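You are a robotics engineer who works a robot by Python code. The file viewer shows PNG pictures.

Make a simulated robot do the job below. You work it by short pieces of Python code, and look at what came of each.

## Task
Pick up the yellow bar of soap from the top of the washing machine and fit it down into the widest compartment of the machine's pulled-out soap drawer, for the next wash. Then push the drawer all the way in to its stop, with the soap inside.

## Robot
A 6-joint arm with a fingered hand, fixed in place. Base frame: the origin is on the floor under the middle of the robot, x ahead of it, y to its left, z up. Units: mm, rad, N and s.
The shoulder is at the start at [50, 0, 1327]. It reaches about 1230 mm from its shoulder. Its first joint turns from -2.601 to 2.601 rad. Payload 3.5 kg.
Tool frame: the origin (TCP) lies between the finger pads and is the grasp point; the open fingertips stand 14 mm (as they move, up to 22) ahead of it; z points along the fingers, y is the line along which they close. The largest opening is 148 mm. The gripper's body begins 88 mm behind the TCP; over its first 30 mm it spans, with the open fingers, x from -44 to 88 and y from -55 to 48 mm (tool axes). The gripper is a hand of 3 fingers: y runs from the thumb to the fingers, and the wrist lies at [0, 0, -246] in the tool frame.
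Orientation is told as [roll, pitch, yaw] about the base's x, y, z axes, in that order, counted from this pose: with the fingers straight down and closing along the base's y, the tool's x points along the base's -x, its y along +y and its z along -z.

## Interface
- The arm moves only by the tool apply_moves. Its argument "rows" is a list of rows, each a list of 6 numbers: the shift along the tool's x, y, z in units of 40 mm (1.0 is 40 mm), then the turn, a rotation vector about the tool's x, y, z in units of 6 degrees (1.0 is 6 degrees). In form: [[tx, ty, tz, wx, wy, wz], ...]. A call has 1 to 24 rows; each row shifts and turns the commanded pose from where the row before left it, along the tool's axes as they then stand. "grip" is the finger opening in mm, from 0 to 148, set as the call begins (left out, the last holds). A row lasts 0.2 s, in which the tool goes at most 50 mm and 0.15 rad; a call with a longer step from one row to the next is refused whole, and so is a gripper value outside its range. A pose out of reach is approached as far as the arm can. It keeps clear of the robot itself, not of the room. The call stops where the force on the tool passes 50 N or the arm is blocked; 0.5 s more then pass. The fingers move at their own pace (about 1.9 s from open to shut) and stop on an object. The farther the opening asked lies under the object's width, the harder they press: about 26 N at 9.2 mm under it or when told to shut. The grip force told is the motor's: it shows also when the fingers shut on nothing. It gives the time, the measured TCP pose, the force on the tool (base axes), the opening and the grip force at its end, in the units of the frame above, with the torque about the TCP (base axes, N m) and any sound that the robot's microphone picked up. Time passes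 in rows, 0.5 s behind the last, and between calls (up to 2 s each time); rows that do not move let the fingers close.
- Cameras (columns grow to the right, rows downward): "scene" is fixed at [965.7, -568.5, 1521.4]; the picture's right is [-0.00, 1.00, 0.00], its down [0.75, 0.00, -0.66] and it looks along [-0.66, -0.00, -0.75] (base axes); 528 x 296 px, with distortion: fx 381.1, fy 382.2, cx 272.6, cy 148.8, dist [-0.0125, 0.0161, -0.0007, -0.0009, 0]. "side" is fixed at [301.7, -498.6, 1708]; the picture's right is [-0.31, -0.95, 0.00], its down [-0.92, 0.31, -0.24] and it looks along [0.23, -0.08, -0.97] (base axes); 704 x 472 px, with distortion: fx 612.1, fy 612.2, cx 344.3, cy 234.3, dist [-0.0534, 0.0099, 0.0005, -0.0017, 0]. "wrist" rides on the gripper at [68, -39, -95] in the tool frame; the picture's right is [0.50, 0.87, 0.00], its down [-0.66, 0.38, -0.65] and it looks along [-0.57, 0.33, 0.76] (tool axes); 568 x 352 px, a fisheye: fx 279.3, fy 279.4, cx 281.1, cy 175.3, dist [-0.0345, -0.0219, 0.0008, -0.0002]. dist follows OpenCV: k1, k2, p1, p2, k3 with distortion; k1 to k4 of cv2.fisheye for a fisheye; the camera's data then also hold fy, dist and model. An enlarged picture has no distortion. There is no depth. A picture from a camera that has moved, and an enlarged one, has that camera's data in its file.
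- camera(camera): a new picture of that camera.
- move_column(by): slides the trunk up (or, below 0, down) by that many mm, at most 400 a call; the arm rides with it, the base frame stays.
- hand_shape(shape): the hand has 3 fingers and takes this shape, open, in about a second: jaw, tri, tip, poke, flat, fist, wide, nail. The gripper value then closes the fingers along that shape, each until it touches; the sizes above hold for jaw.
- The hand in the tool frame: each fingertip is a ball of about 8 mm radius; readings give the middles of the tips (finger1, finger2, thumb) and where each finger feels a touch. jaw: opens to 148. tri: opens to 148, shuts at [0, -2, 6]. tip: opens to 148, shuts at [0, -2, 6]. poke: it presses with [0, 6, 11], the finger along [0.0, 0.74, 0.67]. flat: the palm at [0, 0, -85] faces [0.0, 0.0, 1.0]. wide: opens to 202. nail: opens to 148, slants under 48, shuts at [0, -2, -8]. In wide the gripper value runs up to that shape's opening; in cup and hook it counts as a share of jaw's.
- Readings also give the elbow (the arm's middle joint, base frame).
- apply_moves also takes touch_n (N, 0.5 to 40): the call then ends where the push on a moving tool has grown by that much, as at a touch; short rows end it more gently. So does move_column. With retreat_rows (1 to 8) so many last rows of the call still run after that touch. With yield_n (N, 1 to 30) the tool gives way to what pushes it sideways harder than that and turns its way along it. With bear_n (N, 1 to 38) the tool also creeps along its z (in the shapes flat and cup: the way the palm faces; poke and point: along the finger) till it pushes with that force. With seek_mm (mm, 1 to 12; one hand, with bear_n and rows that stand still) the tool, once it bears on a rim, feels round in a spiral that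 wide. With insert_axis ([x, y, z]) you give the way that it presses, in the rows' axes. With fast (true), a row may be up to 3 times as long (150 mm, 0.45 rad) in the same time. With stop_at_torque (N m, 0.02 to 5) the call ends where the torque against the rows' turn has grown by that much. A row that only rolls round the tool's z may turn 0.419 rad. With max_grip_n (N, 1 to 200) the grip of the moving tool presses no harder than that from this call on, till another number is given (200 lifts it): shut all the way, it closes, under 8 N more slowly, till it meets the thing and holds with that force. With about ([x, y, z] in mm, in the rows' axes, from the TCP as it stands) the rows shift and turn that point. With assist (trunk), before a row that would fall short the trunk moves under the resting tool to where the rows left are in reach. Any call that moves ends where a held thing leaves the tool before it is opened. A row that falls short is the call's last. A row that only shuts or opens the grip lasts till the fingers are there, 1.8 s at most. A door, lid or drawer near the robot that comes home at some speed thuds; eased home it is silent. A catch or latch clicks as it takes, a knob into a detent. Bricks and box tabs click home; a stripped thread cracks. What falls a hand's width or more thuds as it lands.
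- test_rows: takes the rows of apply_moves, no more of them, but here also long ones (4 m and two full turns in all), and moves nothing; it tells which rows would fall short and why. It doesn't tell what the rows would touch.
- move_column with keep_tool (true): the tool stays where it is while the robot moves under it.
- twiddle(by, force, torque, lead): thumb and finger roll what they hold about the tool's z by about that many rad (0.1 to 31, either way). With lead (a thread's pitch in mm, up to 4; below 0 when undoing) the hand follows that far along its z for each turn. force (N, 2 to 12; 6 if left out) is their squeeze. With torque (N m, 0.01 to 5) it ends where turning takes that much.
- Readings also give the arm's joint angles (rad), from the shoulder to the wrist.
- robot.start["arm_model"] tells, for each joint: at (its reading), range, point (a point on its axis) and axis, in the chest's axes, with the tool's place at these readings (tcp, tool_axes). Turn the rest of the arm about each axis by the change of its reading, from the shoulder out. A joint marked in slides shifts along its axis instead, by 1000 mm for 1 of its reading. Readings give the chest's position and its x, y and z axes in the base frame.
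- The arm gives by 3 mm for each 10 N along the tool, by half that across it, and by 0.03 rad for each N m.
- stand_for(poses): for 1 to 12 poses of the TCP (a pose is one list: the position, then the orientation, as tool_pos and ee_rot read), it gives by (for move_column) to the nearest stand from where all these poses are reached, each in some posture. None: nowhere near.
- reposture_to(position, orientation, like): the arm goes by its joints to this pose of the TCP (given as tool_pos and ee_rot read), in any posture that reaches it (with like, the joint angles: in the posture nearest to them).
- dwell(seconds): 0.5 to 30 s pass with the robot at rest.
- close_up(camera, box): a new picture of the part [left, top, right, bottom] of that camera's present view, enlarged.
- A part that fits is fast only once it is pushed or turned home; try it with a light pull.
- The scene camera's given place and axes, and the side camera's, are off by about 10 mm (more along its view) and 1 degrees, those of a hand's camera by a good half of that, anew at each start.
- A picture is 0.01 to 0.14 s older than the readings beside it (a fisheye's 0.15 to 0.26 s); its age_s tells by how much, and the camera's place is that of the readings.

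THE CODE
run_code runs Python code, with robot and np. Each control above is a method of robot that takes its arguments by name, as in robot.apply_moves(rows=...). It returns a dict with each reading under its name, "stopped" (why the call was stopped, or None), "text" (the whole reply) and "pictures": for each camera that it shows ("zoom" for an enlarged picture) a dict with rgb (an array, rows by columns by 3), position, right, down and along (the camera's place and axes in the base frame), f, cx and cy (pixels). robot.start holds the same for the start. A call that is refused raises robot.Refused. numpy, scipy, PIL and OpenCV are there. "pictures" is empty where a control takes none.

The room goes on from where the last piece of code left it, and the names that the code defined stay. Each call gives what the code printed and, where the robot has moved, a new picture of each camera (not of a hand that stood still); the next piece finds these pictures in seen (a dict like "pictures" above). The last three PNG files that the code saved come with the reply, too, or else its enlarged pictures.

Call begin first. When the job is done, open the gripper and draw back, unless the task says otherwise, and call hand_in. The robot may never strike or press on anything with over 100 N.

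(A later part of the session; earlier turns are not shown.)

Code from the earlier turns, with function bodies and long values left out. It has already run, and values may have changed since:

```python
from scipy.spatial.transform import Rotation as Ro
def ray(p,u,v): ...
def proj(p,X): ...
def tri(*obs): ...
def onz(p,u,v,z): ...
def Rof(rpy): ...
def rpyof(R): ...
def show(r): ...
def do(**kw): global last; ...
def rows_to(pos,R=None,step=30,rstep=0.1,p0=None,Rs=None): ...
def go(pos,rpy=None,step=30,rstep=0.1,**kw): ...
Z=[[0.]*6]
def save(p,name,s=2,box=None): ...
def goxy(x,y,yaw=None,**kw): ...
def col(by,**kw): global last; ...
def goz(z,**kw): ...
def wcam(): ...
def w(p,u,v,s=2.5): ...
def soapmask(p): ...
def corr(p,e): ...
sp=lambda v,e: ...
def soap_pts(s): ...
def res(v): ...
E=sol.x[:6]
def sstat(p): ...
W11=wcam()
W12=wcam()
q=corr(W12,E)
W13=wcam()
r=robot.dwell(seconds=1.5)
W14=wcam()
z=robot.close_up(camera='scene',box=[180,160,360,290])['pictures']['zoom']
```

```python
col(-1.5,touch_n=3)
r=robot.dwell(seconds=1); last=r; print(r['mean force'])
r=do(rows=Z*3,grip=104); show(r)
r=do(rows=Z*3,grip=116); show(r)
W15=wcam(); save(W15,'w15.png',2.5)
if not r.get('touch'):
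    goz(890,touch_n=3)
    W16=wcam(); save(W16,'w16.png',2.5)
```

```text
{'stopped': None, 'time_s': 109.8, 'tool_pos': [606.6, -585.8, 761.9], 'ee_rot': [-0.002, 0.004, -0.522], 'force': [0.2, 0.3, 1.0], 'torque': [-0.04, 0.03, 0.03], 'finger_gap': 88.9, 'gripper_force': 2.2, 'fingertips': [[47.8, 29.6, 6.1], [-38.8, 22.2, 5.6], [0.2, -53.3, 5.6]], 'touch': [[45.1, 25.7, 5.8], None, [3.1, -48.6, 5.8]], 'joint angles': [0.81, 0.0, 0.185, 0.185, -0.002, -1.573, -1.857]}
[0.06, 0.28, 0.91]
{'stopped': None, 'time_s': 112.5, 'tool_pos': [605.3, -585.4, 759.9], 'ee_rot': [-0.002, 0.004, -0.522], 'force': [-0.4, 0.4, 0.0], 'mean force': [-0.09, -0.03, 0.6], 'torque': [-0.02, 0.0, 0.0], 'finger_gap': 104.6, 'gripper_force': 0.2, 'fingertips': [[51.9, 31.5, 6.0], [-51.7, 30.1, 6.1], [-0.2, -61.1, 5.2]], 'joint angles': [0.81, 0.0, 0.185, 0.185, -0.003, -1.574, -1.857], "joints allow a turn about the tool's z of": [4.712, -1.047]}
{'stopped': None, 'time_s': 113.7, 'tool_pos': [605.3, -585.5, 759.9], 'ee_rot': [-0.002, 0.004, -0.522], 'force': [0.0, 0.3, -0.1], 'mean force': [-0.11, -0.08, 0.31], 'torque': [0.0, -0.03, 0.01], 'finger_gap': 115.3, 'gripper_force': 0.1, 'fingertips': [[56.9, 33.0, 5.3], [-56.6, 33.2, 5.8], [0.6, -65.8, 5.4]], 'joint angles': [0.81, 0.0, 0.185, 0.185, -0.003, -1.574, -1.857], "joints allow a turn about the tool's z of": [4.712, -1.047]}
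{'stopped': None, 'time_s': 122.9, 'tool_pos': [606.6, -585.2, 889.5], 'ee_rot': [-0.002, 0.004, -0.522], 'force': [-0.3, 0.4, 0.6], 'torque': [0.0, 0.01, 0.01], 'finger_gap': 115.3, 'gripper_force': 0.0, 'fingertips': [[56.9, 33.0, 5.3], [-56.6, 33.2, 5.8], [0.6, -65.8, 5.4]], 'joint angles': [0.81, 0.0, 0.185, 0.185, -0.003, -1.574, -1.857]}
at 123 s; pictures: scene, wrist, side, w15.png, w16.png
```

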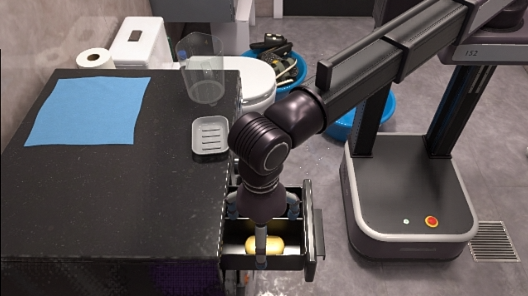

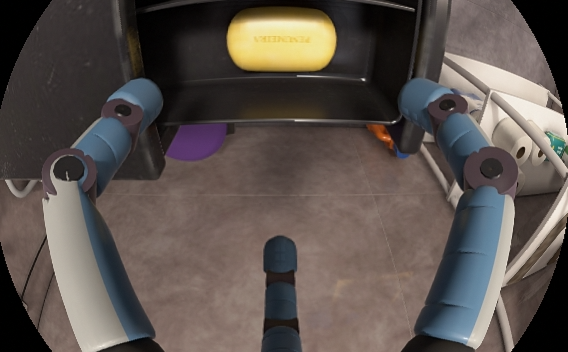

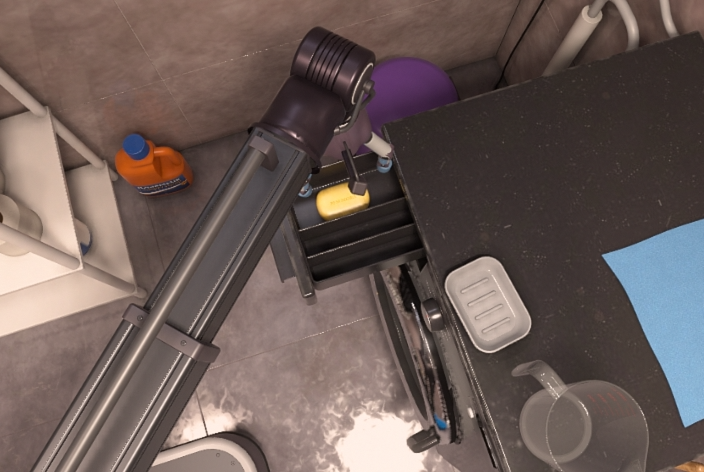

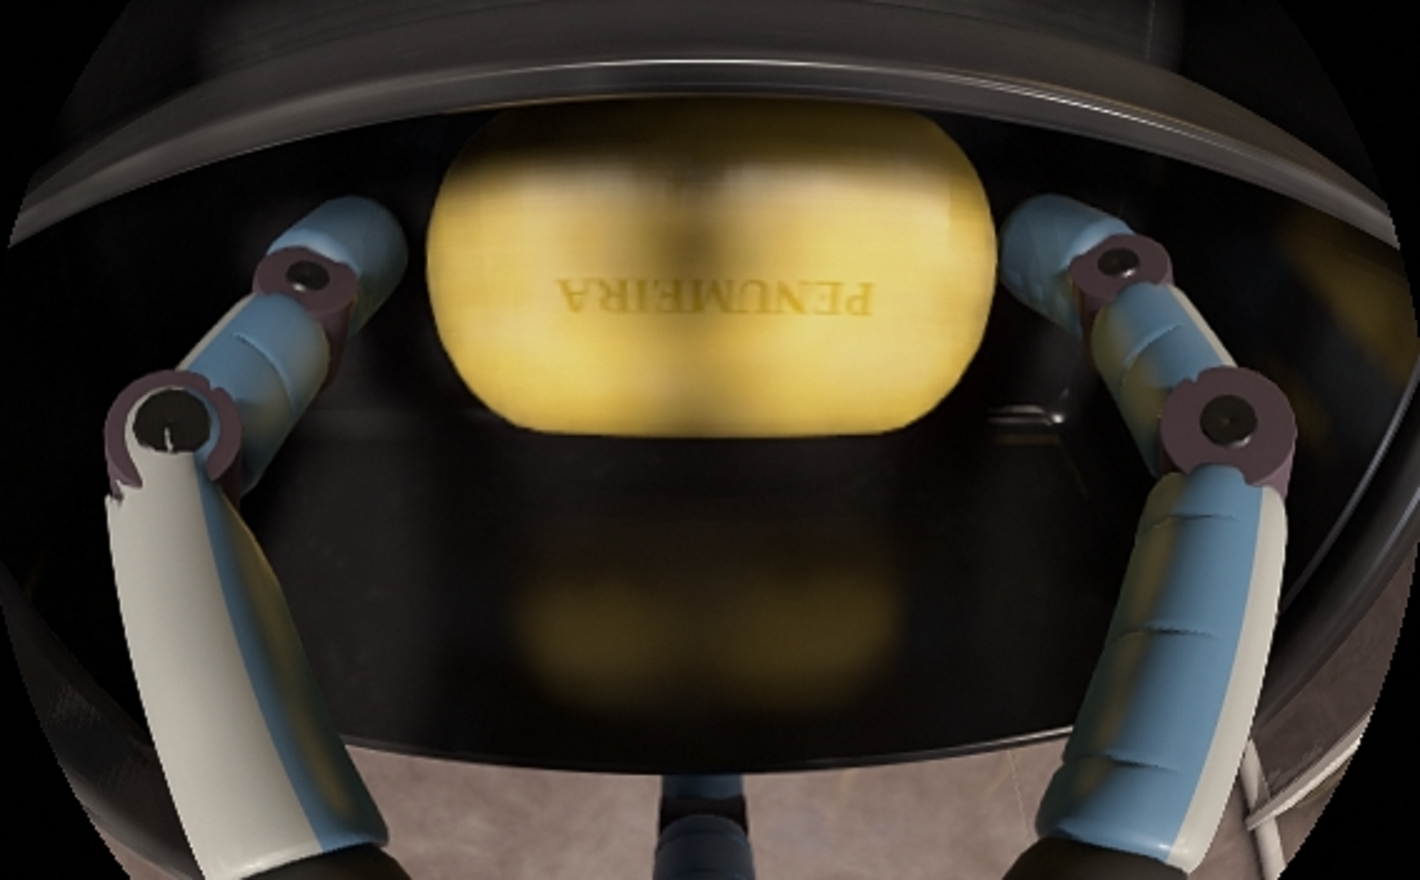

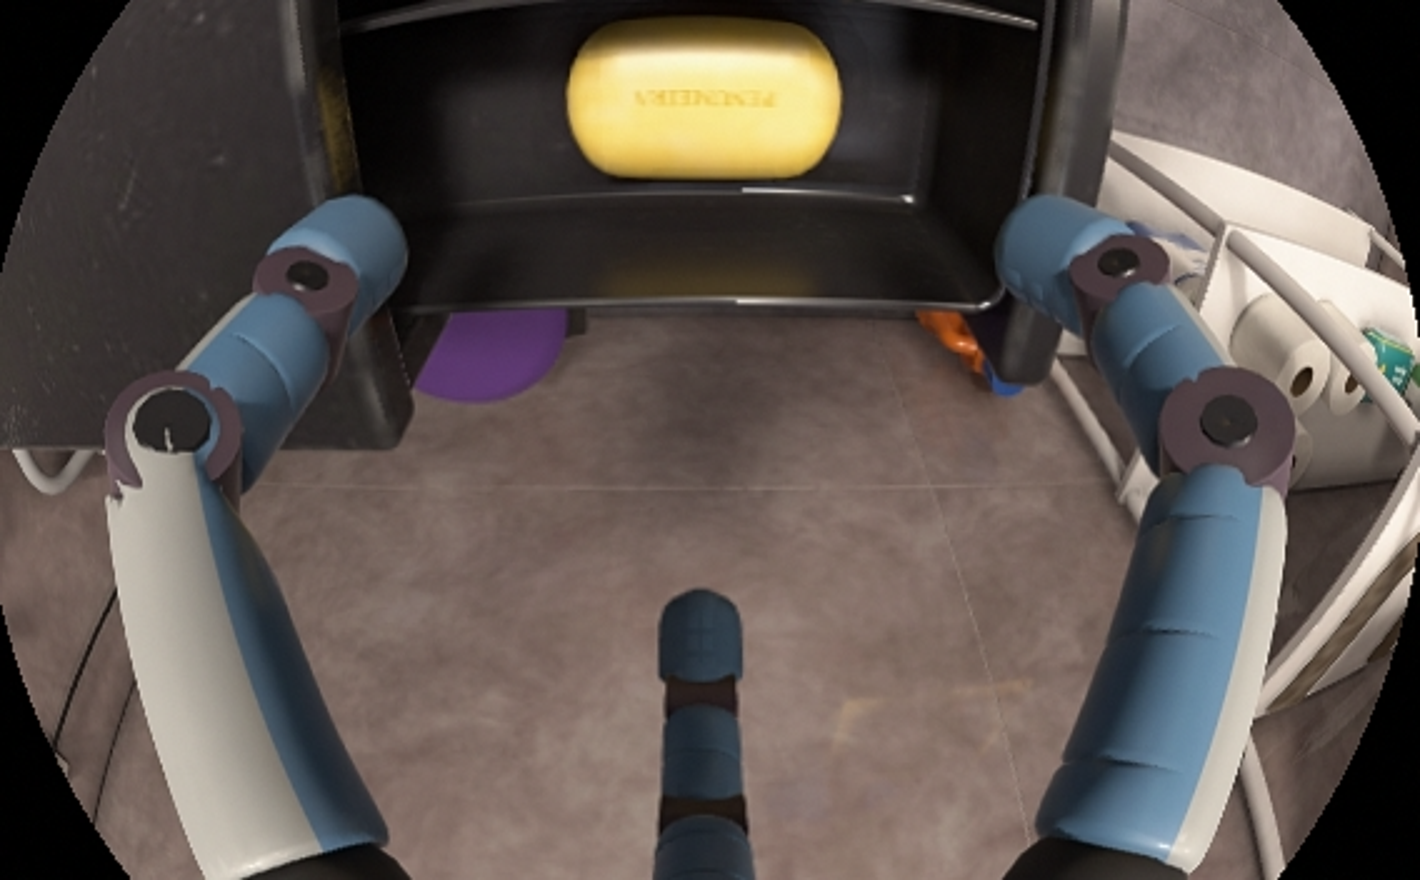

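```python
goxy(545,-380,np.radians(-120))
W17=wcam(); save(W17,'w17.png',2.5)
goxy(600,-330,np.radians(-120))
goz(830,touch_n=4)
W18=wcam(); save(W18,'w18.png',2.5)
```

```text
{'stopped': None, 'time_s': 127.0, 'tool_pos': [544.1, -379.9, 890.2], 'ee_rot': [0.003, -0.006, -2.097], 'force': [0.6, 0.2, 0.0], 'torque': [0.0, 0.02, -0.02], 'finger_gap': 115.3, 'gripper_force': 0.2, 'fingertips': [[56.9, 33.0, 5.3], [-56.6, 33.2, 5.8], [0.6, -65.8, 5.4]], 'joint angles': [0.654, 0.0, 0.091, 0.091, -0.005, -1.566, -0.129], "joints allow a turn about the tool's z of": [3.142, -2.793]}
{'stopped': None, 'time_s': 128.5, 'tool_pos': [599.5, -329.9, 891.4], 'ee_rot': [-0.003, 0.002, -2.093], 'force': [0.0, -0.1, 0.0], 'torque': [-0.01, 0.0, -0.01], 'finger_gap': 115.3, 'gripper_force': 0.0, 'fingertips': [[56.9, 33.0, 5.3], [-56.6, 33.2, 5.8], [0.6, -65.8, 5.4]], 'joint angles': [0.539, 0.0, 0.101, 0.101, 0.0, -1.573, -0.016], "joints allow a turn about the tool's z of": [2.967, -2.967]}
{'stopped': None, 'time_s': 132.8, 'tool_pos': [599.5, -329.0, 830.3], 'ee_rot': [-0.003, 0.004, -2.093], 'force': [-0.8, -0.7, 0.7], 'torque': [-0.01, 0.01, 0.03], 'finger_gap': 115.3, 'gripper_force': 0.0, 'fingertips': [[56.9, 33.0, 5.3], [-56.6, 33.2, 5.8], [0.6, -65.8, 5.4]], 'joint angles': [0.541, 0.0, 0.101, 0.101, 0.003, -1.573, -0.017]}
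at 133 s; pictures: scene, wrist, side, w17.png, w18.png
```

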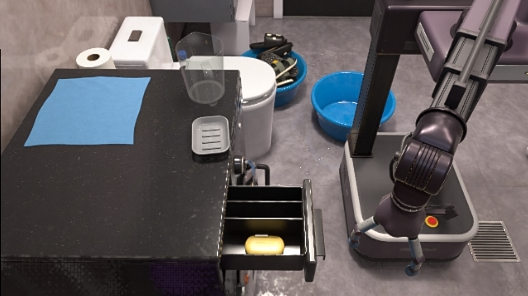

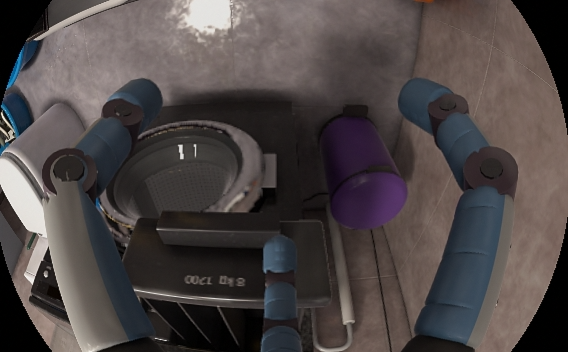

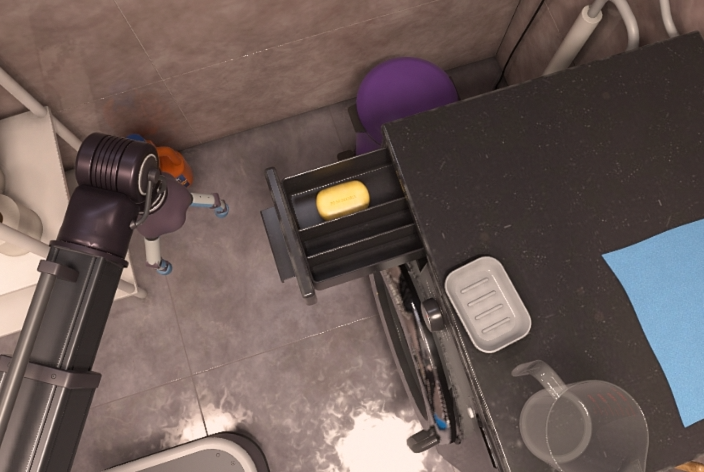

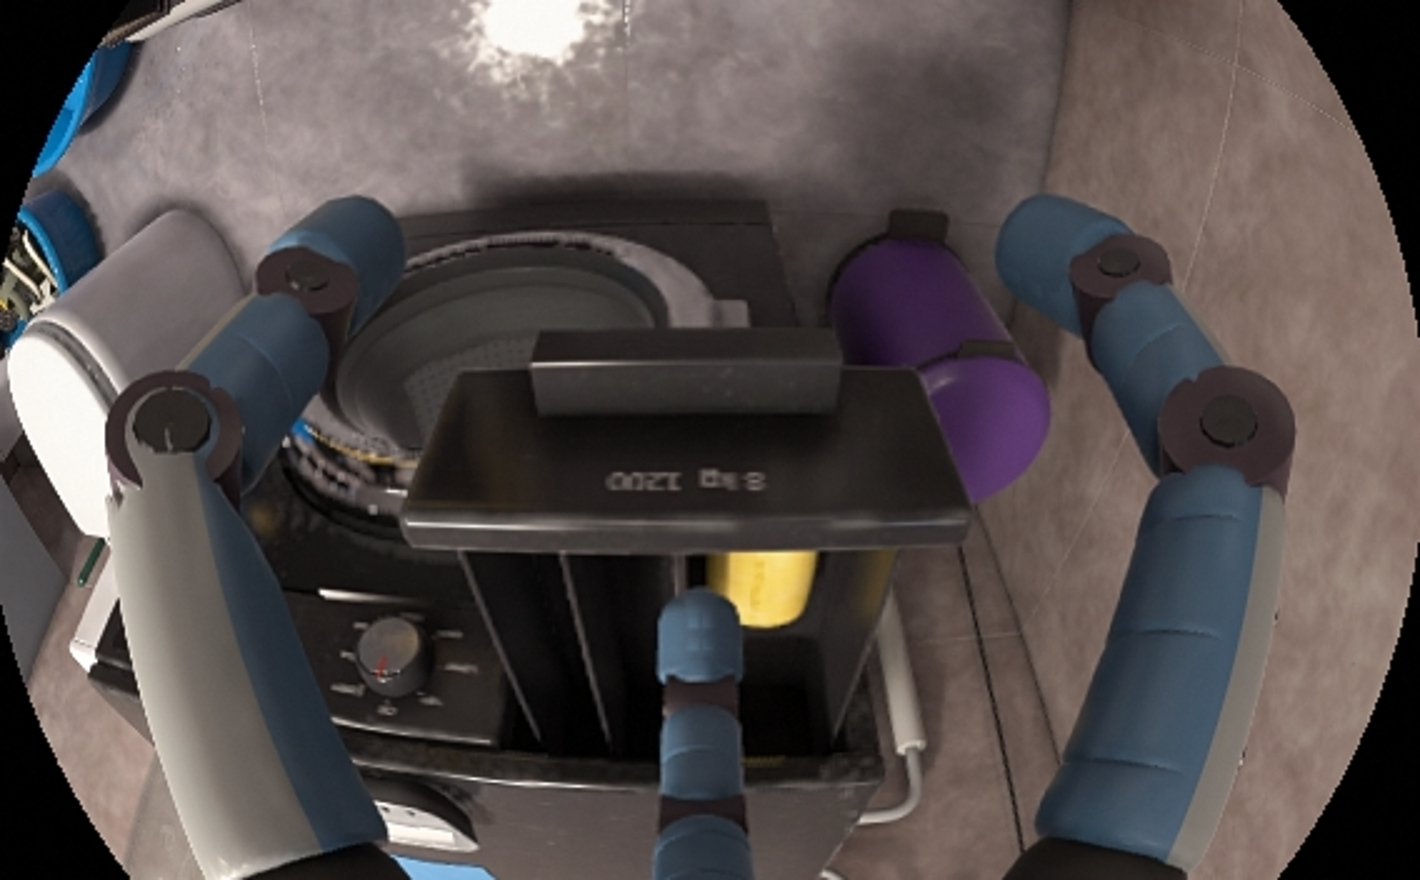

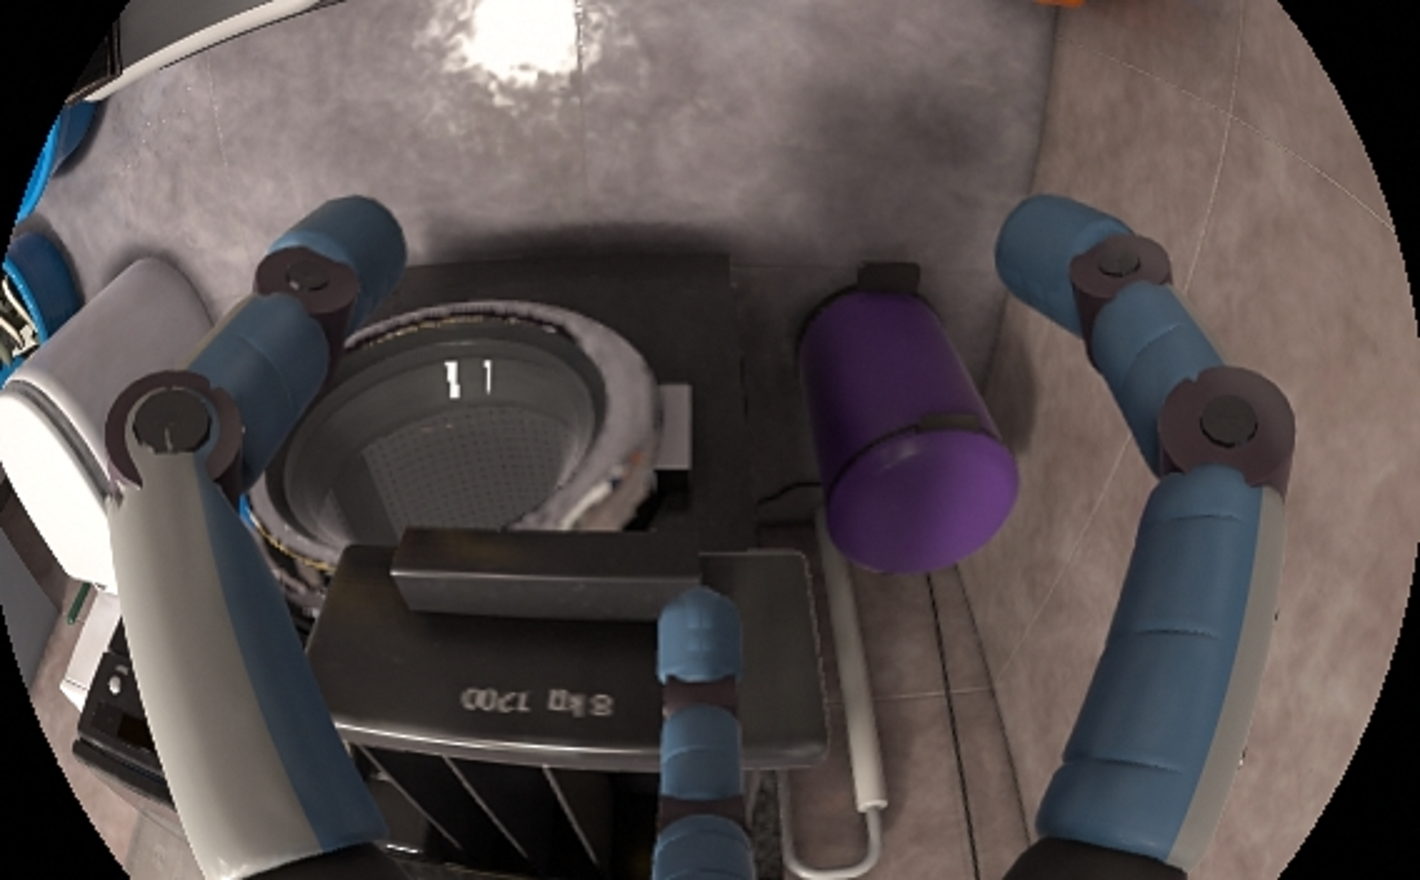

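```python
a=corr(W17,E);b=corr(W18,E)
for n,p1,p2 in (('8',(757,481),(603,705)),('00',(613,481),(468,697)),('handle top L',(532,364),(391,572)),('handle top R',(842,361),(701,585)),('handle bot L',(538,334),(408,530)),('handle root L',(540,415),(411,610)),('panel bot L',(463,372),(347,547)),('panel bot R',(918,369),(803,550)),('panel top R',(968,513),(827,748))):
    print(n,tri(w(a,*p1),w(b,*p2)))
Rp=Ro.from_euler('x',-np.radians(55)).as_matrix()@Rof([0,0,np.radians(-120)])
print(Rp.round(2))
# tilt about the wrist point keeps the shoulder level
wr=np.array(last['tool_pos'])+[0,0,246]
print(wr+Rp@[0,0,246])
```

```text
8 (array([ 566.3, -475.8,  808.7]), [0.7, 0.7])
00 (array([ 515.6, -474.8,  809.5]), [0.6, 0.6])
handle top L (array([ 482.6, -450.6,  771.2]), [0.1, 0.1])
handle top R (array([ 600.8, -450.9,  771.3]), [1.9, 1.9])
handle bot L (array([ 480.2, -454.8,  744.7]), [0.8, 0.8])
handle root L (array([ 482.3, -476.2,  770.7]), [0.3, 0.3])
panel bot L (array([ 440. , -476.4,  738.8]), [0.4, 0.4])
panel bot R (array([ 647.1, -482.5,  729.9]), [0.4, 0.4])
panel top R (array([ 644.1, -478.8,  824.9]), [2.6, 2.6])
[[ 0.5   0.87  0.  ]
 [ 0.5  -0.29 -0.82]
 [-0.71  0.41 -0.57]]
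[ 599.5        -530.5114029   935.20019666]
at 133 s; pictures: none, as the robot has not moved
```

```python
def rows_wrist(wxy,R,n):
    Rs=Rof(last['ee_rot']);p=np.array(last['tool_pos']);w0=p-Rs@[0,0,246];w1=np.array([wxy[0],wxy[1],w0[2]])
    rv=Ro.from_matrix(Rs.T@R).as_rotvec();rows=[];Rc=Rs
    for i in range(1,n+1):
        Rn=Rs@Ro.from_rotvec(rv*i/n).as_matrix();pn=w0+(w1-w0)*i/n+Rn@[0,0,246]
        rows.append([float(x) for x in list(Rc.T@(pn-p)/40)+list(rv/n/np.radians(6))]);p=pn;Rc=Rn
    return rows
r=do(rows=Z*3,grip=4); show(r)
rows=rows_wrist((542,-215),Rp,16)
t=robot.test_rows(rows=rows); print(t['text'])
if 'every row' in t['text']:
    r=do(rows=rows); show(r)
```

```text
{'stopped': None, 'time_s': 137.9, 'tool_pos': [599.5, -329.0, 830.3], 'ee_rot': [-0.003, 0.004, -2.093], 'force': [0.0, -0.2, -0.2], 'mean force': [0.01, 0.07, -0.09], 'torque': [0.0, 0.02, -0.01], 'finger_gap': 3.5, 'gripper_force': 0.0, 'fingertips': [[9.0, 5.8, 5.8], [-8.1, 5.5, 5.7], [0.5, -9.5, 6.2]], 'joint angles': [0.541, 0.0, 0.101, 0.101, 0.003, -1.573, -0.017], "joints allow a turn about the tool's z of": [2.967, -2.967]}
every row is in reach
fingertips at the last pose, as now bent (base frame): [[551.0, -419.0, 926.0], [542.0, -427.0, 938.0], [533.0, -419.0, 927.0]]
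{'stopped': None, 'time_s': 141.5, 'tool_pos': [543.3, -417.4, 934.6], 'ee_rot': [0.623, -0.784, -2.365], 'force': [0.7, -0.1, -0.3], 'torque': [0.02, 0.0, -0.04], 'finger_gap': 3.2, 'gripper_force': 0.1, 'fingertips': [[9.0, 5.8, 5.8], [-8.1, 5.5, 5.7], [0.5, -9.5, 6.2]], 'joint angles': [0.414, 0.0, 0.049, 0.049, -0.916, -1.236, 0.281], "joints allow a turn about the tool's z of": [2.618, -3.142]}
at 141 s; pictures: scene, wrist, side
```

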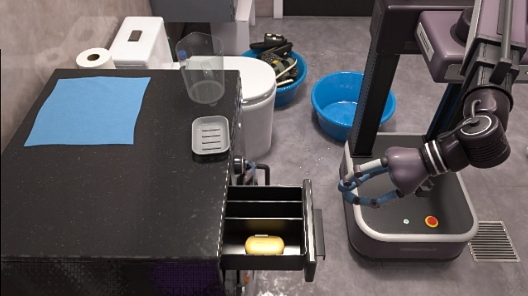

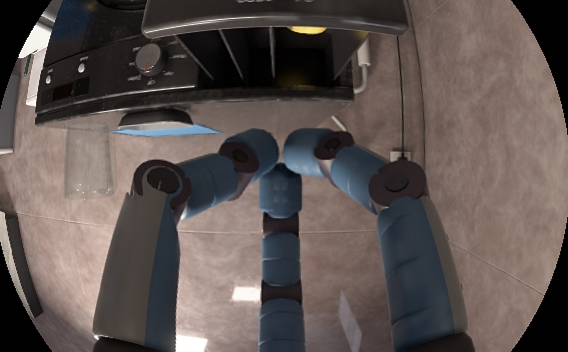

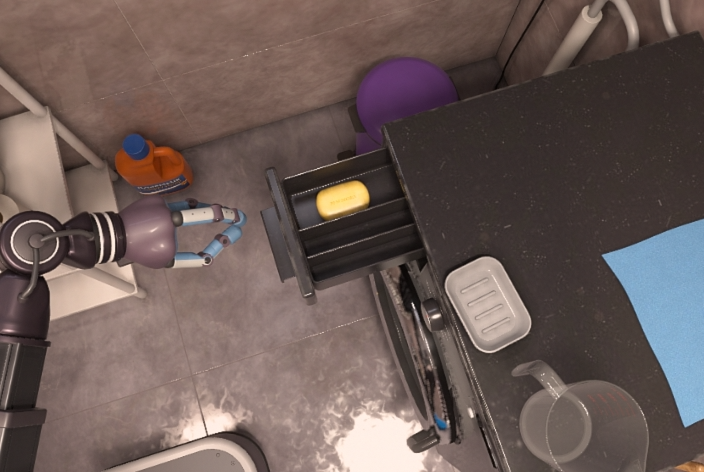

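```python
r=goz(799,touch_n=4)
def push(dy,step=10,**kw):
    R=Rof(last['ee_rot']); n=int(np.ceil(abs(dy)/step)); v=R.T@np.array([0,dy/n,0])/40
    r=do(rows=[[float(v[0]),float(v[1]),float(v[2]),0,0,0]]*n,**kw); show(r); return r
if not r['stopped']:
    r=push(-60,step=5,touch_n=2.5)
z=robot.close_up(camera='scene',box=[220,160,420,290])['pictures']['zoom']; save(z,'z.png',2.5)
```

```text
{'stopped': None, 'time_s': 150.4, 'tool_pos': [541.4, -417.0, 798.2], 'ee_rot': [0.626, -0.79, -2.371], 'force': [-0.5, 0.2, 0.5], 'torque': [0.01, 0.03, 0.0], 'finger_gap': 3.2, 'gripper_force': 0.0, 'fingertips': [[9.0, 5.8, 5.8], [-8.1, 5.5, 5.7], [0.5, -9.5, 6.2]], 'joint angles': [0.414, 0.0, 0.049, 0.049, -0.922, -1.236, 0.283]}
{'stopped': None, 'time_s': 153.4, 'tool_pos': [542.6, -476.8, 798.1], 'ee_rot': [0.625, -0.786, -2.366], 'force': [0.2, 1.4, -0.9], 'torque': [0.0, -0.01, 0.01], 'finger_gap': 4.2, 'gripper_force': 0.1, 'fingertips': [[9.0, 5.8, 5.8], [-8.1, 5.5, 5.7], [0.5, -9.5, 6.2]], 'touch': [None, [-11.1, 7.1, 12.2], None], 'joint angles': [0.51, 0.0, 0.063, 0.063, -0.897, -1.161, 0.218], "joints allow a turn about the tool's z of": [2.793, -3.142]}
at 154 s; pictures: scene, wrist, side, z.png
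```

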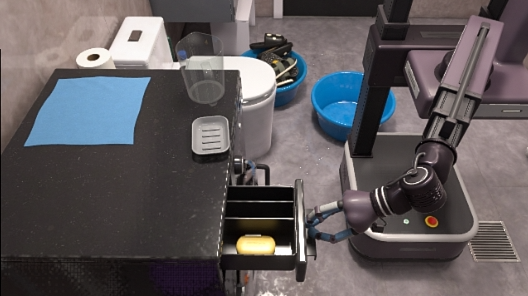

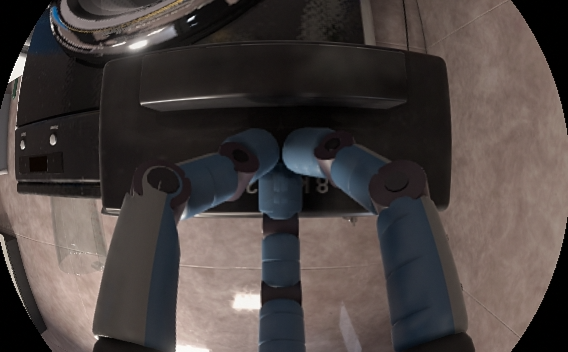

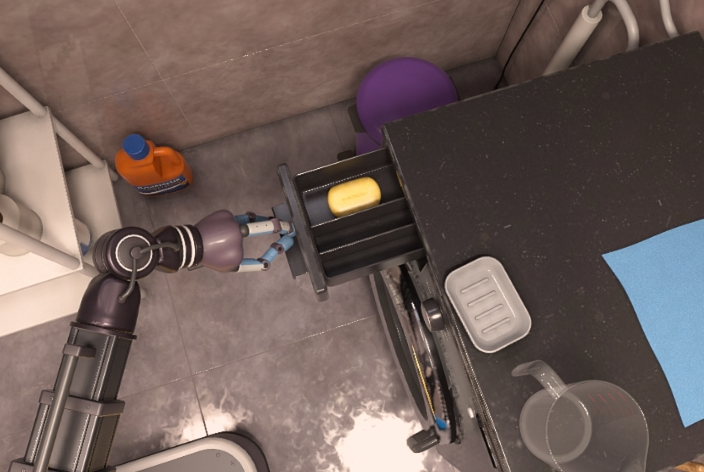

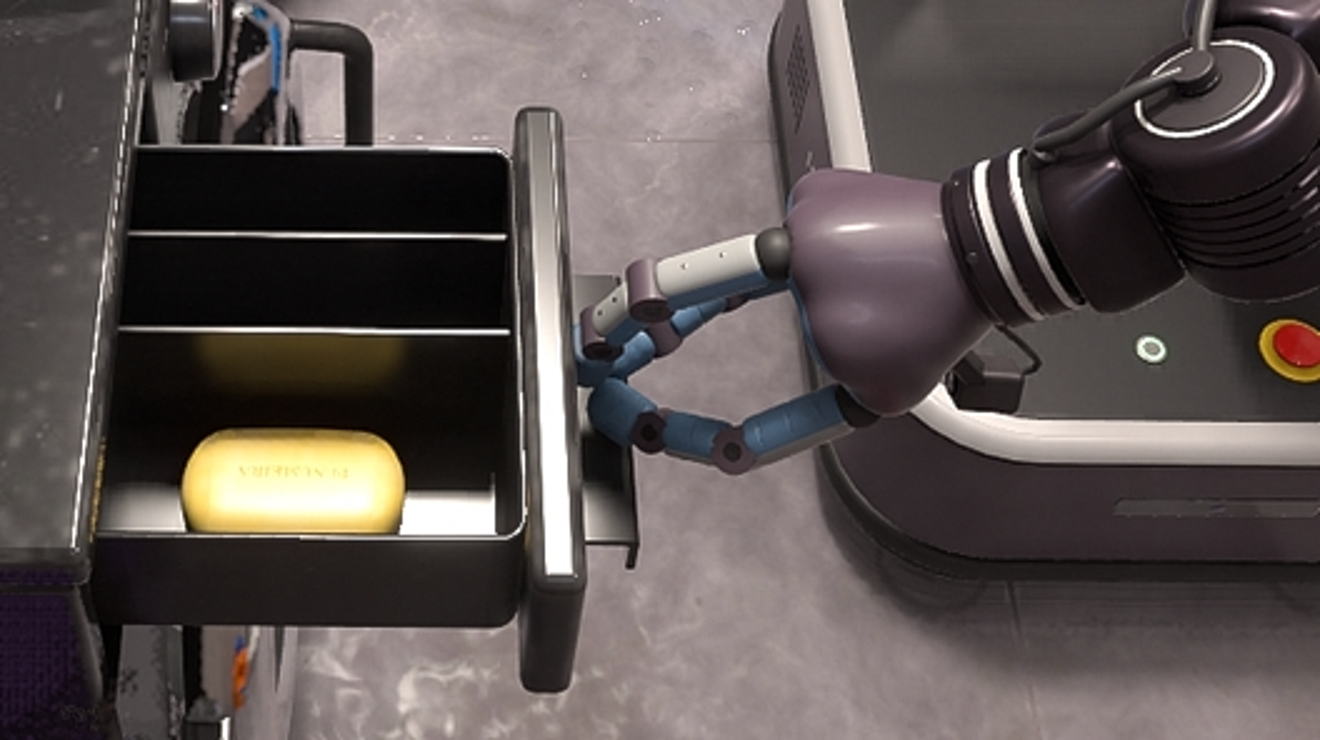

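```python
r=push(-140,step=10,touch_n=8)
z=robot.close_up(camera='scene',box=[180,160,380,290])['pictures']['zoom']; save(z,'z.png',2.5)
```

```text
{'stopped': None, 'time_s': 159.6, 'tool_pos': [543.0, -615.4, 799.2], 'ee_rot': [0.625, -0.786, -2.366], 'force': [0.2, 1.8, 0.6], 'torque': [-0.01, 0.04, 0.02], 'finger_gap': 4.2, 'gripper_force': 0.0, 'fingertips': [[9.0, 5.8, 5.8], [-9.2, 4.2, 6.1], [0.5, -9.5, 6.2]], 'touch': [None, [-12.9, 7.5, 12.3], None], 'joint angles': [0.7, 0.0, 0.103, 0.103, -0.833, -1.016, 0.08], "joints allow a turn about the tool's z of": [2.793, -2.967]}
at 160 s; pictures: scene, wrist, side, z.png
```

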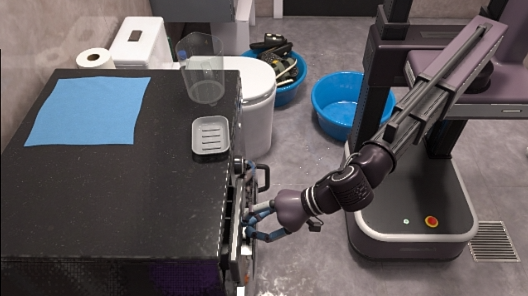

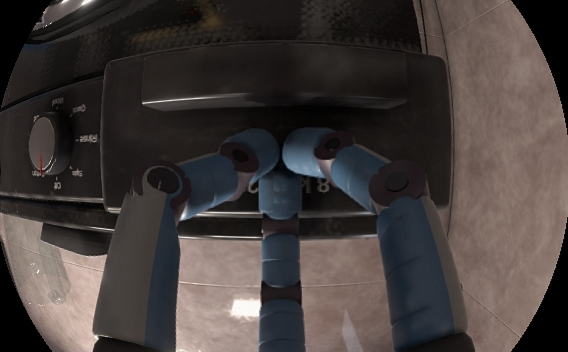

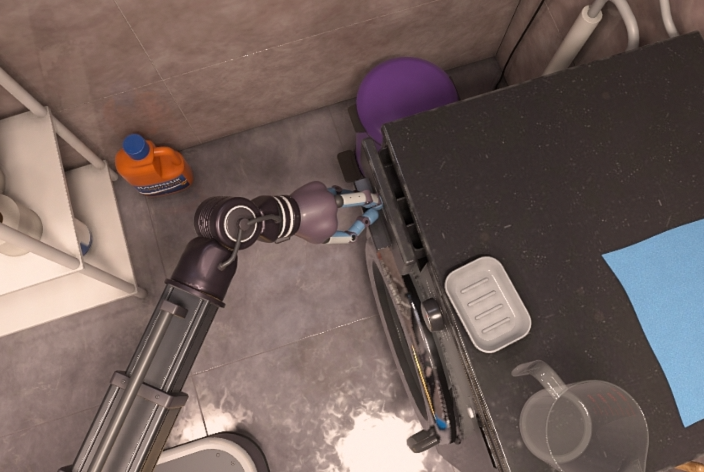

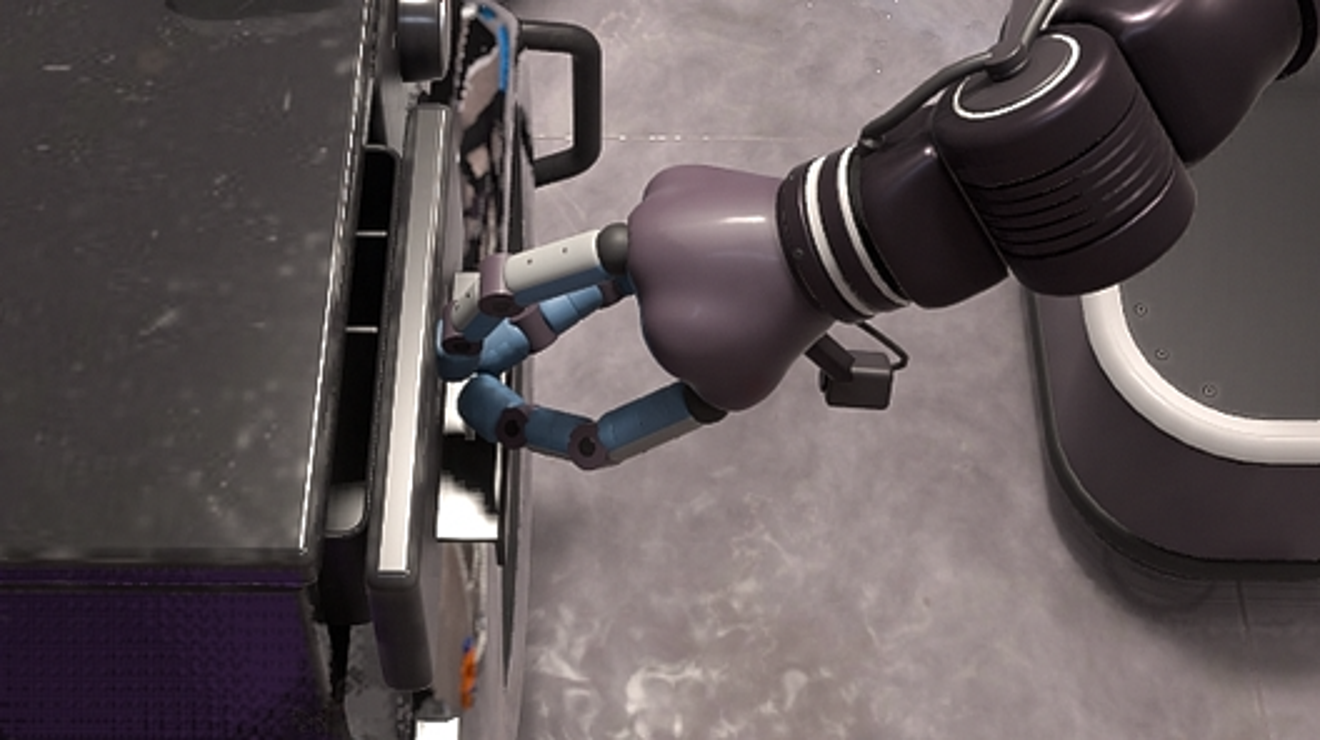

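```python
r=push(-55,step=2.5,touch_n=10); print(r['text'])
z=robot.close_up(camera='scene',box=[180,160,380,290])['pictures']['zoom']; save(z,'z.png',2.5)
z=robot.close_up(camera='side',box=[320,110,500,320])['pictures']['zoom']; save(z,'z2.png',1.8)
```

```text
{'stopped': "stopped in row 18: the force on the tool changed by as much as was asked; the commanded pose now lies on the row's line, as far along as the tool got", 'time_s': 163.7, 'tool_pos': [543.5, -650.6, 799.0], 'ee_rot': [0.63, -0.788, -2.37], 'force': [0.3, 6.8, -0.4], 'torque': [-0.01, -0.02, 0.0], 'finger_gap': 3.3, 'gripper_force': 0.1, 'fingertips': [[9.0, 5.8, 5.8], [-6.2, 3.9, 4.9], [0.5, -9.5, 6.2]], 'touch': [None, [-9.0, 5.5, 10.1], None], 'joint angles': [0.738, 0.0, 0.113, 0.113, -0.817, -0.986, 0.051], "joints allow a turn about the tool's z of": [2.967, -2.967], 'heard': 'click', 'stopped in row 18': "the force on the tool changed by as much as was asked; the commanded pose now lies on the row's line, as far along as the tool got"}
time_s: 163.7
tool_pos: [543.5, -650.6, 799.0]
ee_rot: [0.63, -0.788, -2.37]
force: [0.3, 6.8, -0.4]
torque: [-0.01, -0.02, 0.0]
finger_gap: 3.3
gripper_force: 0.1
shape: jaw
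fingertips: [[9.0, 5.8, 5.8], [-6.2, 3.9, 4.9], [0.5, -9.5, 6.2]]
touch: [-, [-9.0, 5.5, 10.1], -]
joint angles: [0.738, 0.0, 0.113, 0.113, -0.817, -0.986, 0.051]
elbow: [470.3, -381.8, 936.6]
joints allow a turn about the tool's z of: [2.967, -2.967]
trunk travel left (down, up): [-454.0, 516.0]
chest position: [1.0, 0.9, 939.5]
chest axes: [[1.0, -0.0003, 0.0], [0.0003, 1.0, -0.0004], [0.0, 0.0004, 1.0]]
heard: click
stopped in row 18: the force on the tool changed by as much as was asked; the commanded pose now lies on the row's line, as far along as the tool got
at 164 s; pictures: scene, wrist, side, z.png, z2.png
```

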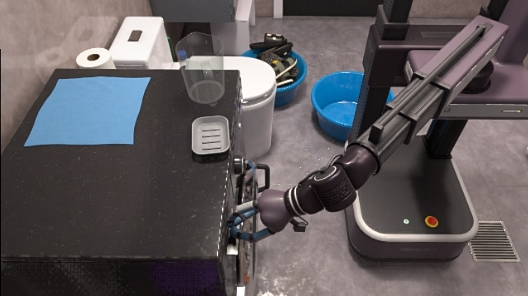

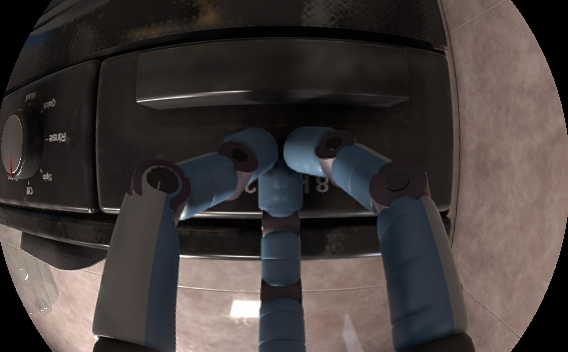

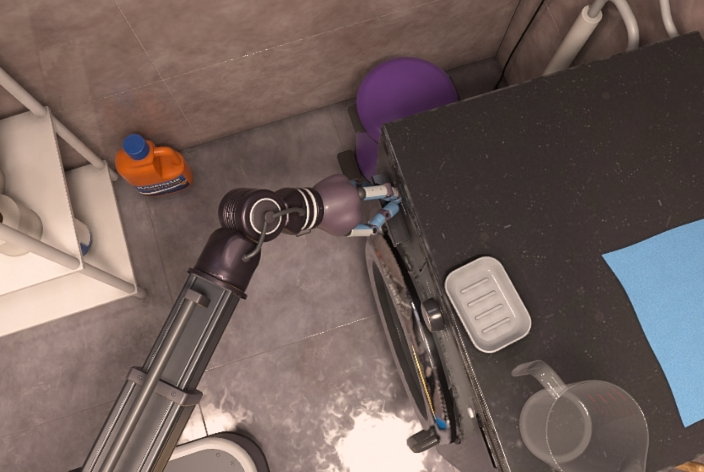

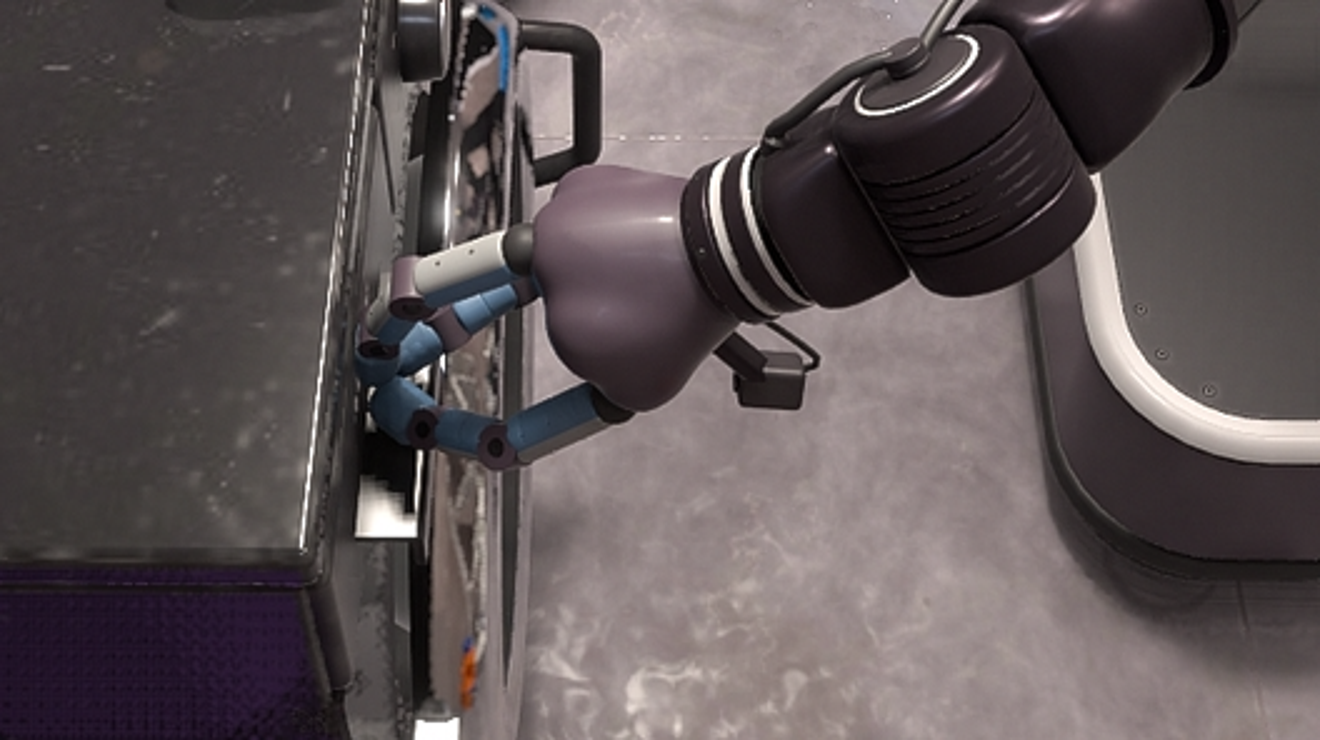

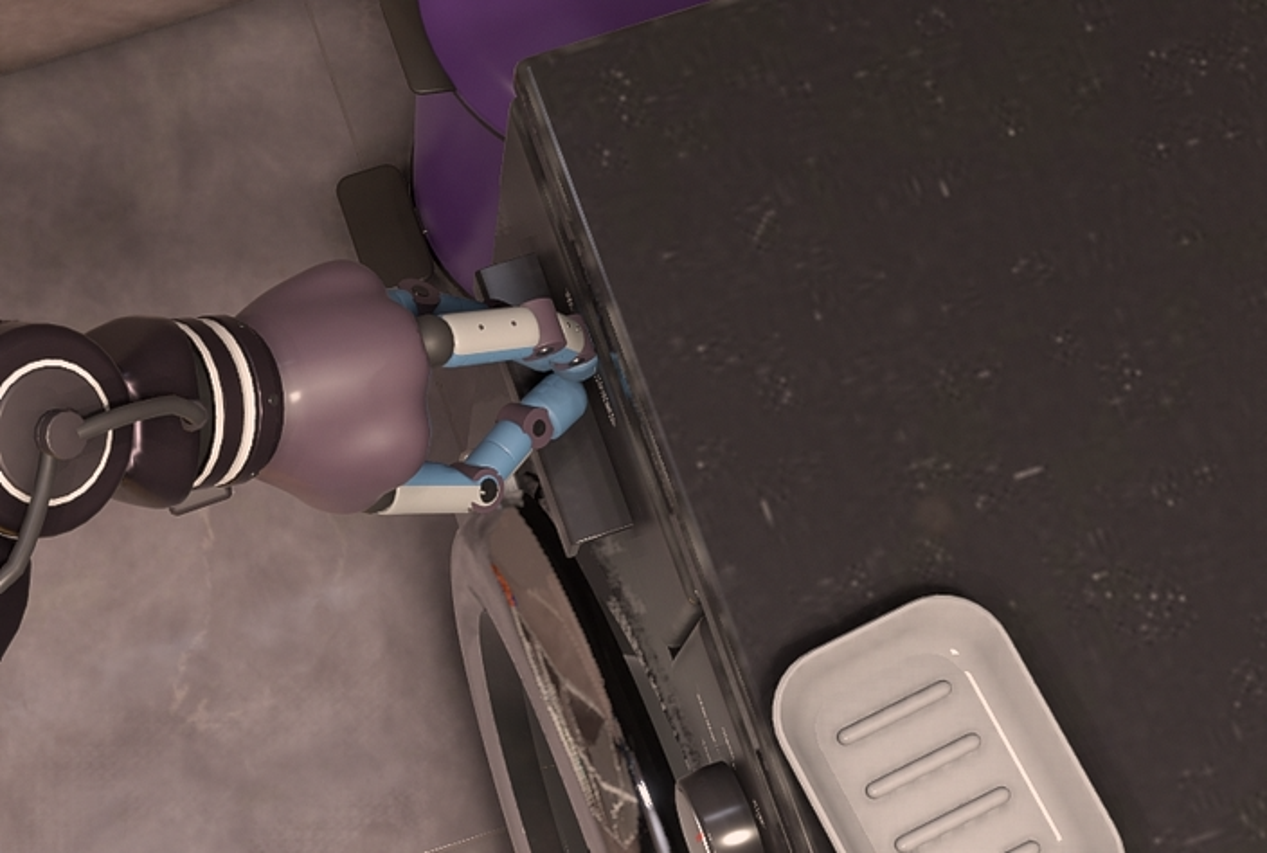

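```python
r=push(-5,step=1,touch_n=8)
Wc=wcam(); save(Wc,'wc.png',2.5)
r=push(150,step=15)
r=do(rows=Z*3,grip=148); show(r)
r=robot.dwell(seconds=2); last=r
Wd=wcam(); save(Wd,'wd.png',2.5)
z=robot.close_up(camera='scene',box=[180,160,340,290])['pictures']['zoom']; save(z,'z.png',2.5)
```

```text
{'stopped': None, 'time_s': 165.3, 'tool_pos': [543.5, -651.9, 798.0], 'ee_rot': [0.626, -0.783, -2.366], 'force': [0.6, 13.2, -0.8], 'torque': [-0.07, 0.01, 0.0], 'finger_gap': 3.6, 'gripper_force': 0.1, 'fingertips': [[9.0, 5.8, 5.8], [-5.8, 2.4, 3.7], [0.5, -9.5, 6.2]], 'touch': [None, [-9.5, 5.5, 9.8], None], 'joint angles': [0.74, 0.0, 0.113, 0.113, -0.812, -0.984, 0.047], "joints allow a turn about the tool's z of": [2.967, -2.967]}
{'stopped': None, 'time_s': 168.3, 'tool_pos': [544.4, -508.5, 798.8], 'ee_rot': [0.627, -0.787, -2.367], 'force': [-0.4, 0.4, 0.6], 'torque': [0.03, 0.01, -0.01], 'finger_gap': 3.8, 'gripper_force': 0.0, 'fingertips': [[9.0, 5.8, 5.8], [-8.8, 5.6, 5.6], [0.5, -9.5, 6.2]], 'joint angles': [0.555, 0.0, 0.07, 0.07, -0.883, -1.124, 0.188], "joints allow a turn about the tool's z of": [2.793, -3.142]}
{'stopped': None, 'time_s': 170.7, 'tool_pos': [544.4, -508.8, 798.6], 'ee_rot': [0.624, -0.787, -2.367], 'force': [-0.5, -0.2, 0.0], 'mean force': [-0.06, -0.01, 0.09], 'torque': [0.0, 0.0, 0.01], 'finger_gap': 146.8, 'gripper_force': 0.0, 'fingertips': [[71.9, 41.6, 6.1], [-71.0, 41.4, 5.9], [0.3, -82.0, 6.6]], 'joint angles': [0.555, 0.0, 0.072, 0.072, -0.883, -1.124, 0.187], "joints allow a turn about the tool's z of": [2.793, -3.142]}
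at 173 s; pictures: scene, wrist, side, wc.png, wd.png, z.png
```

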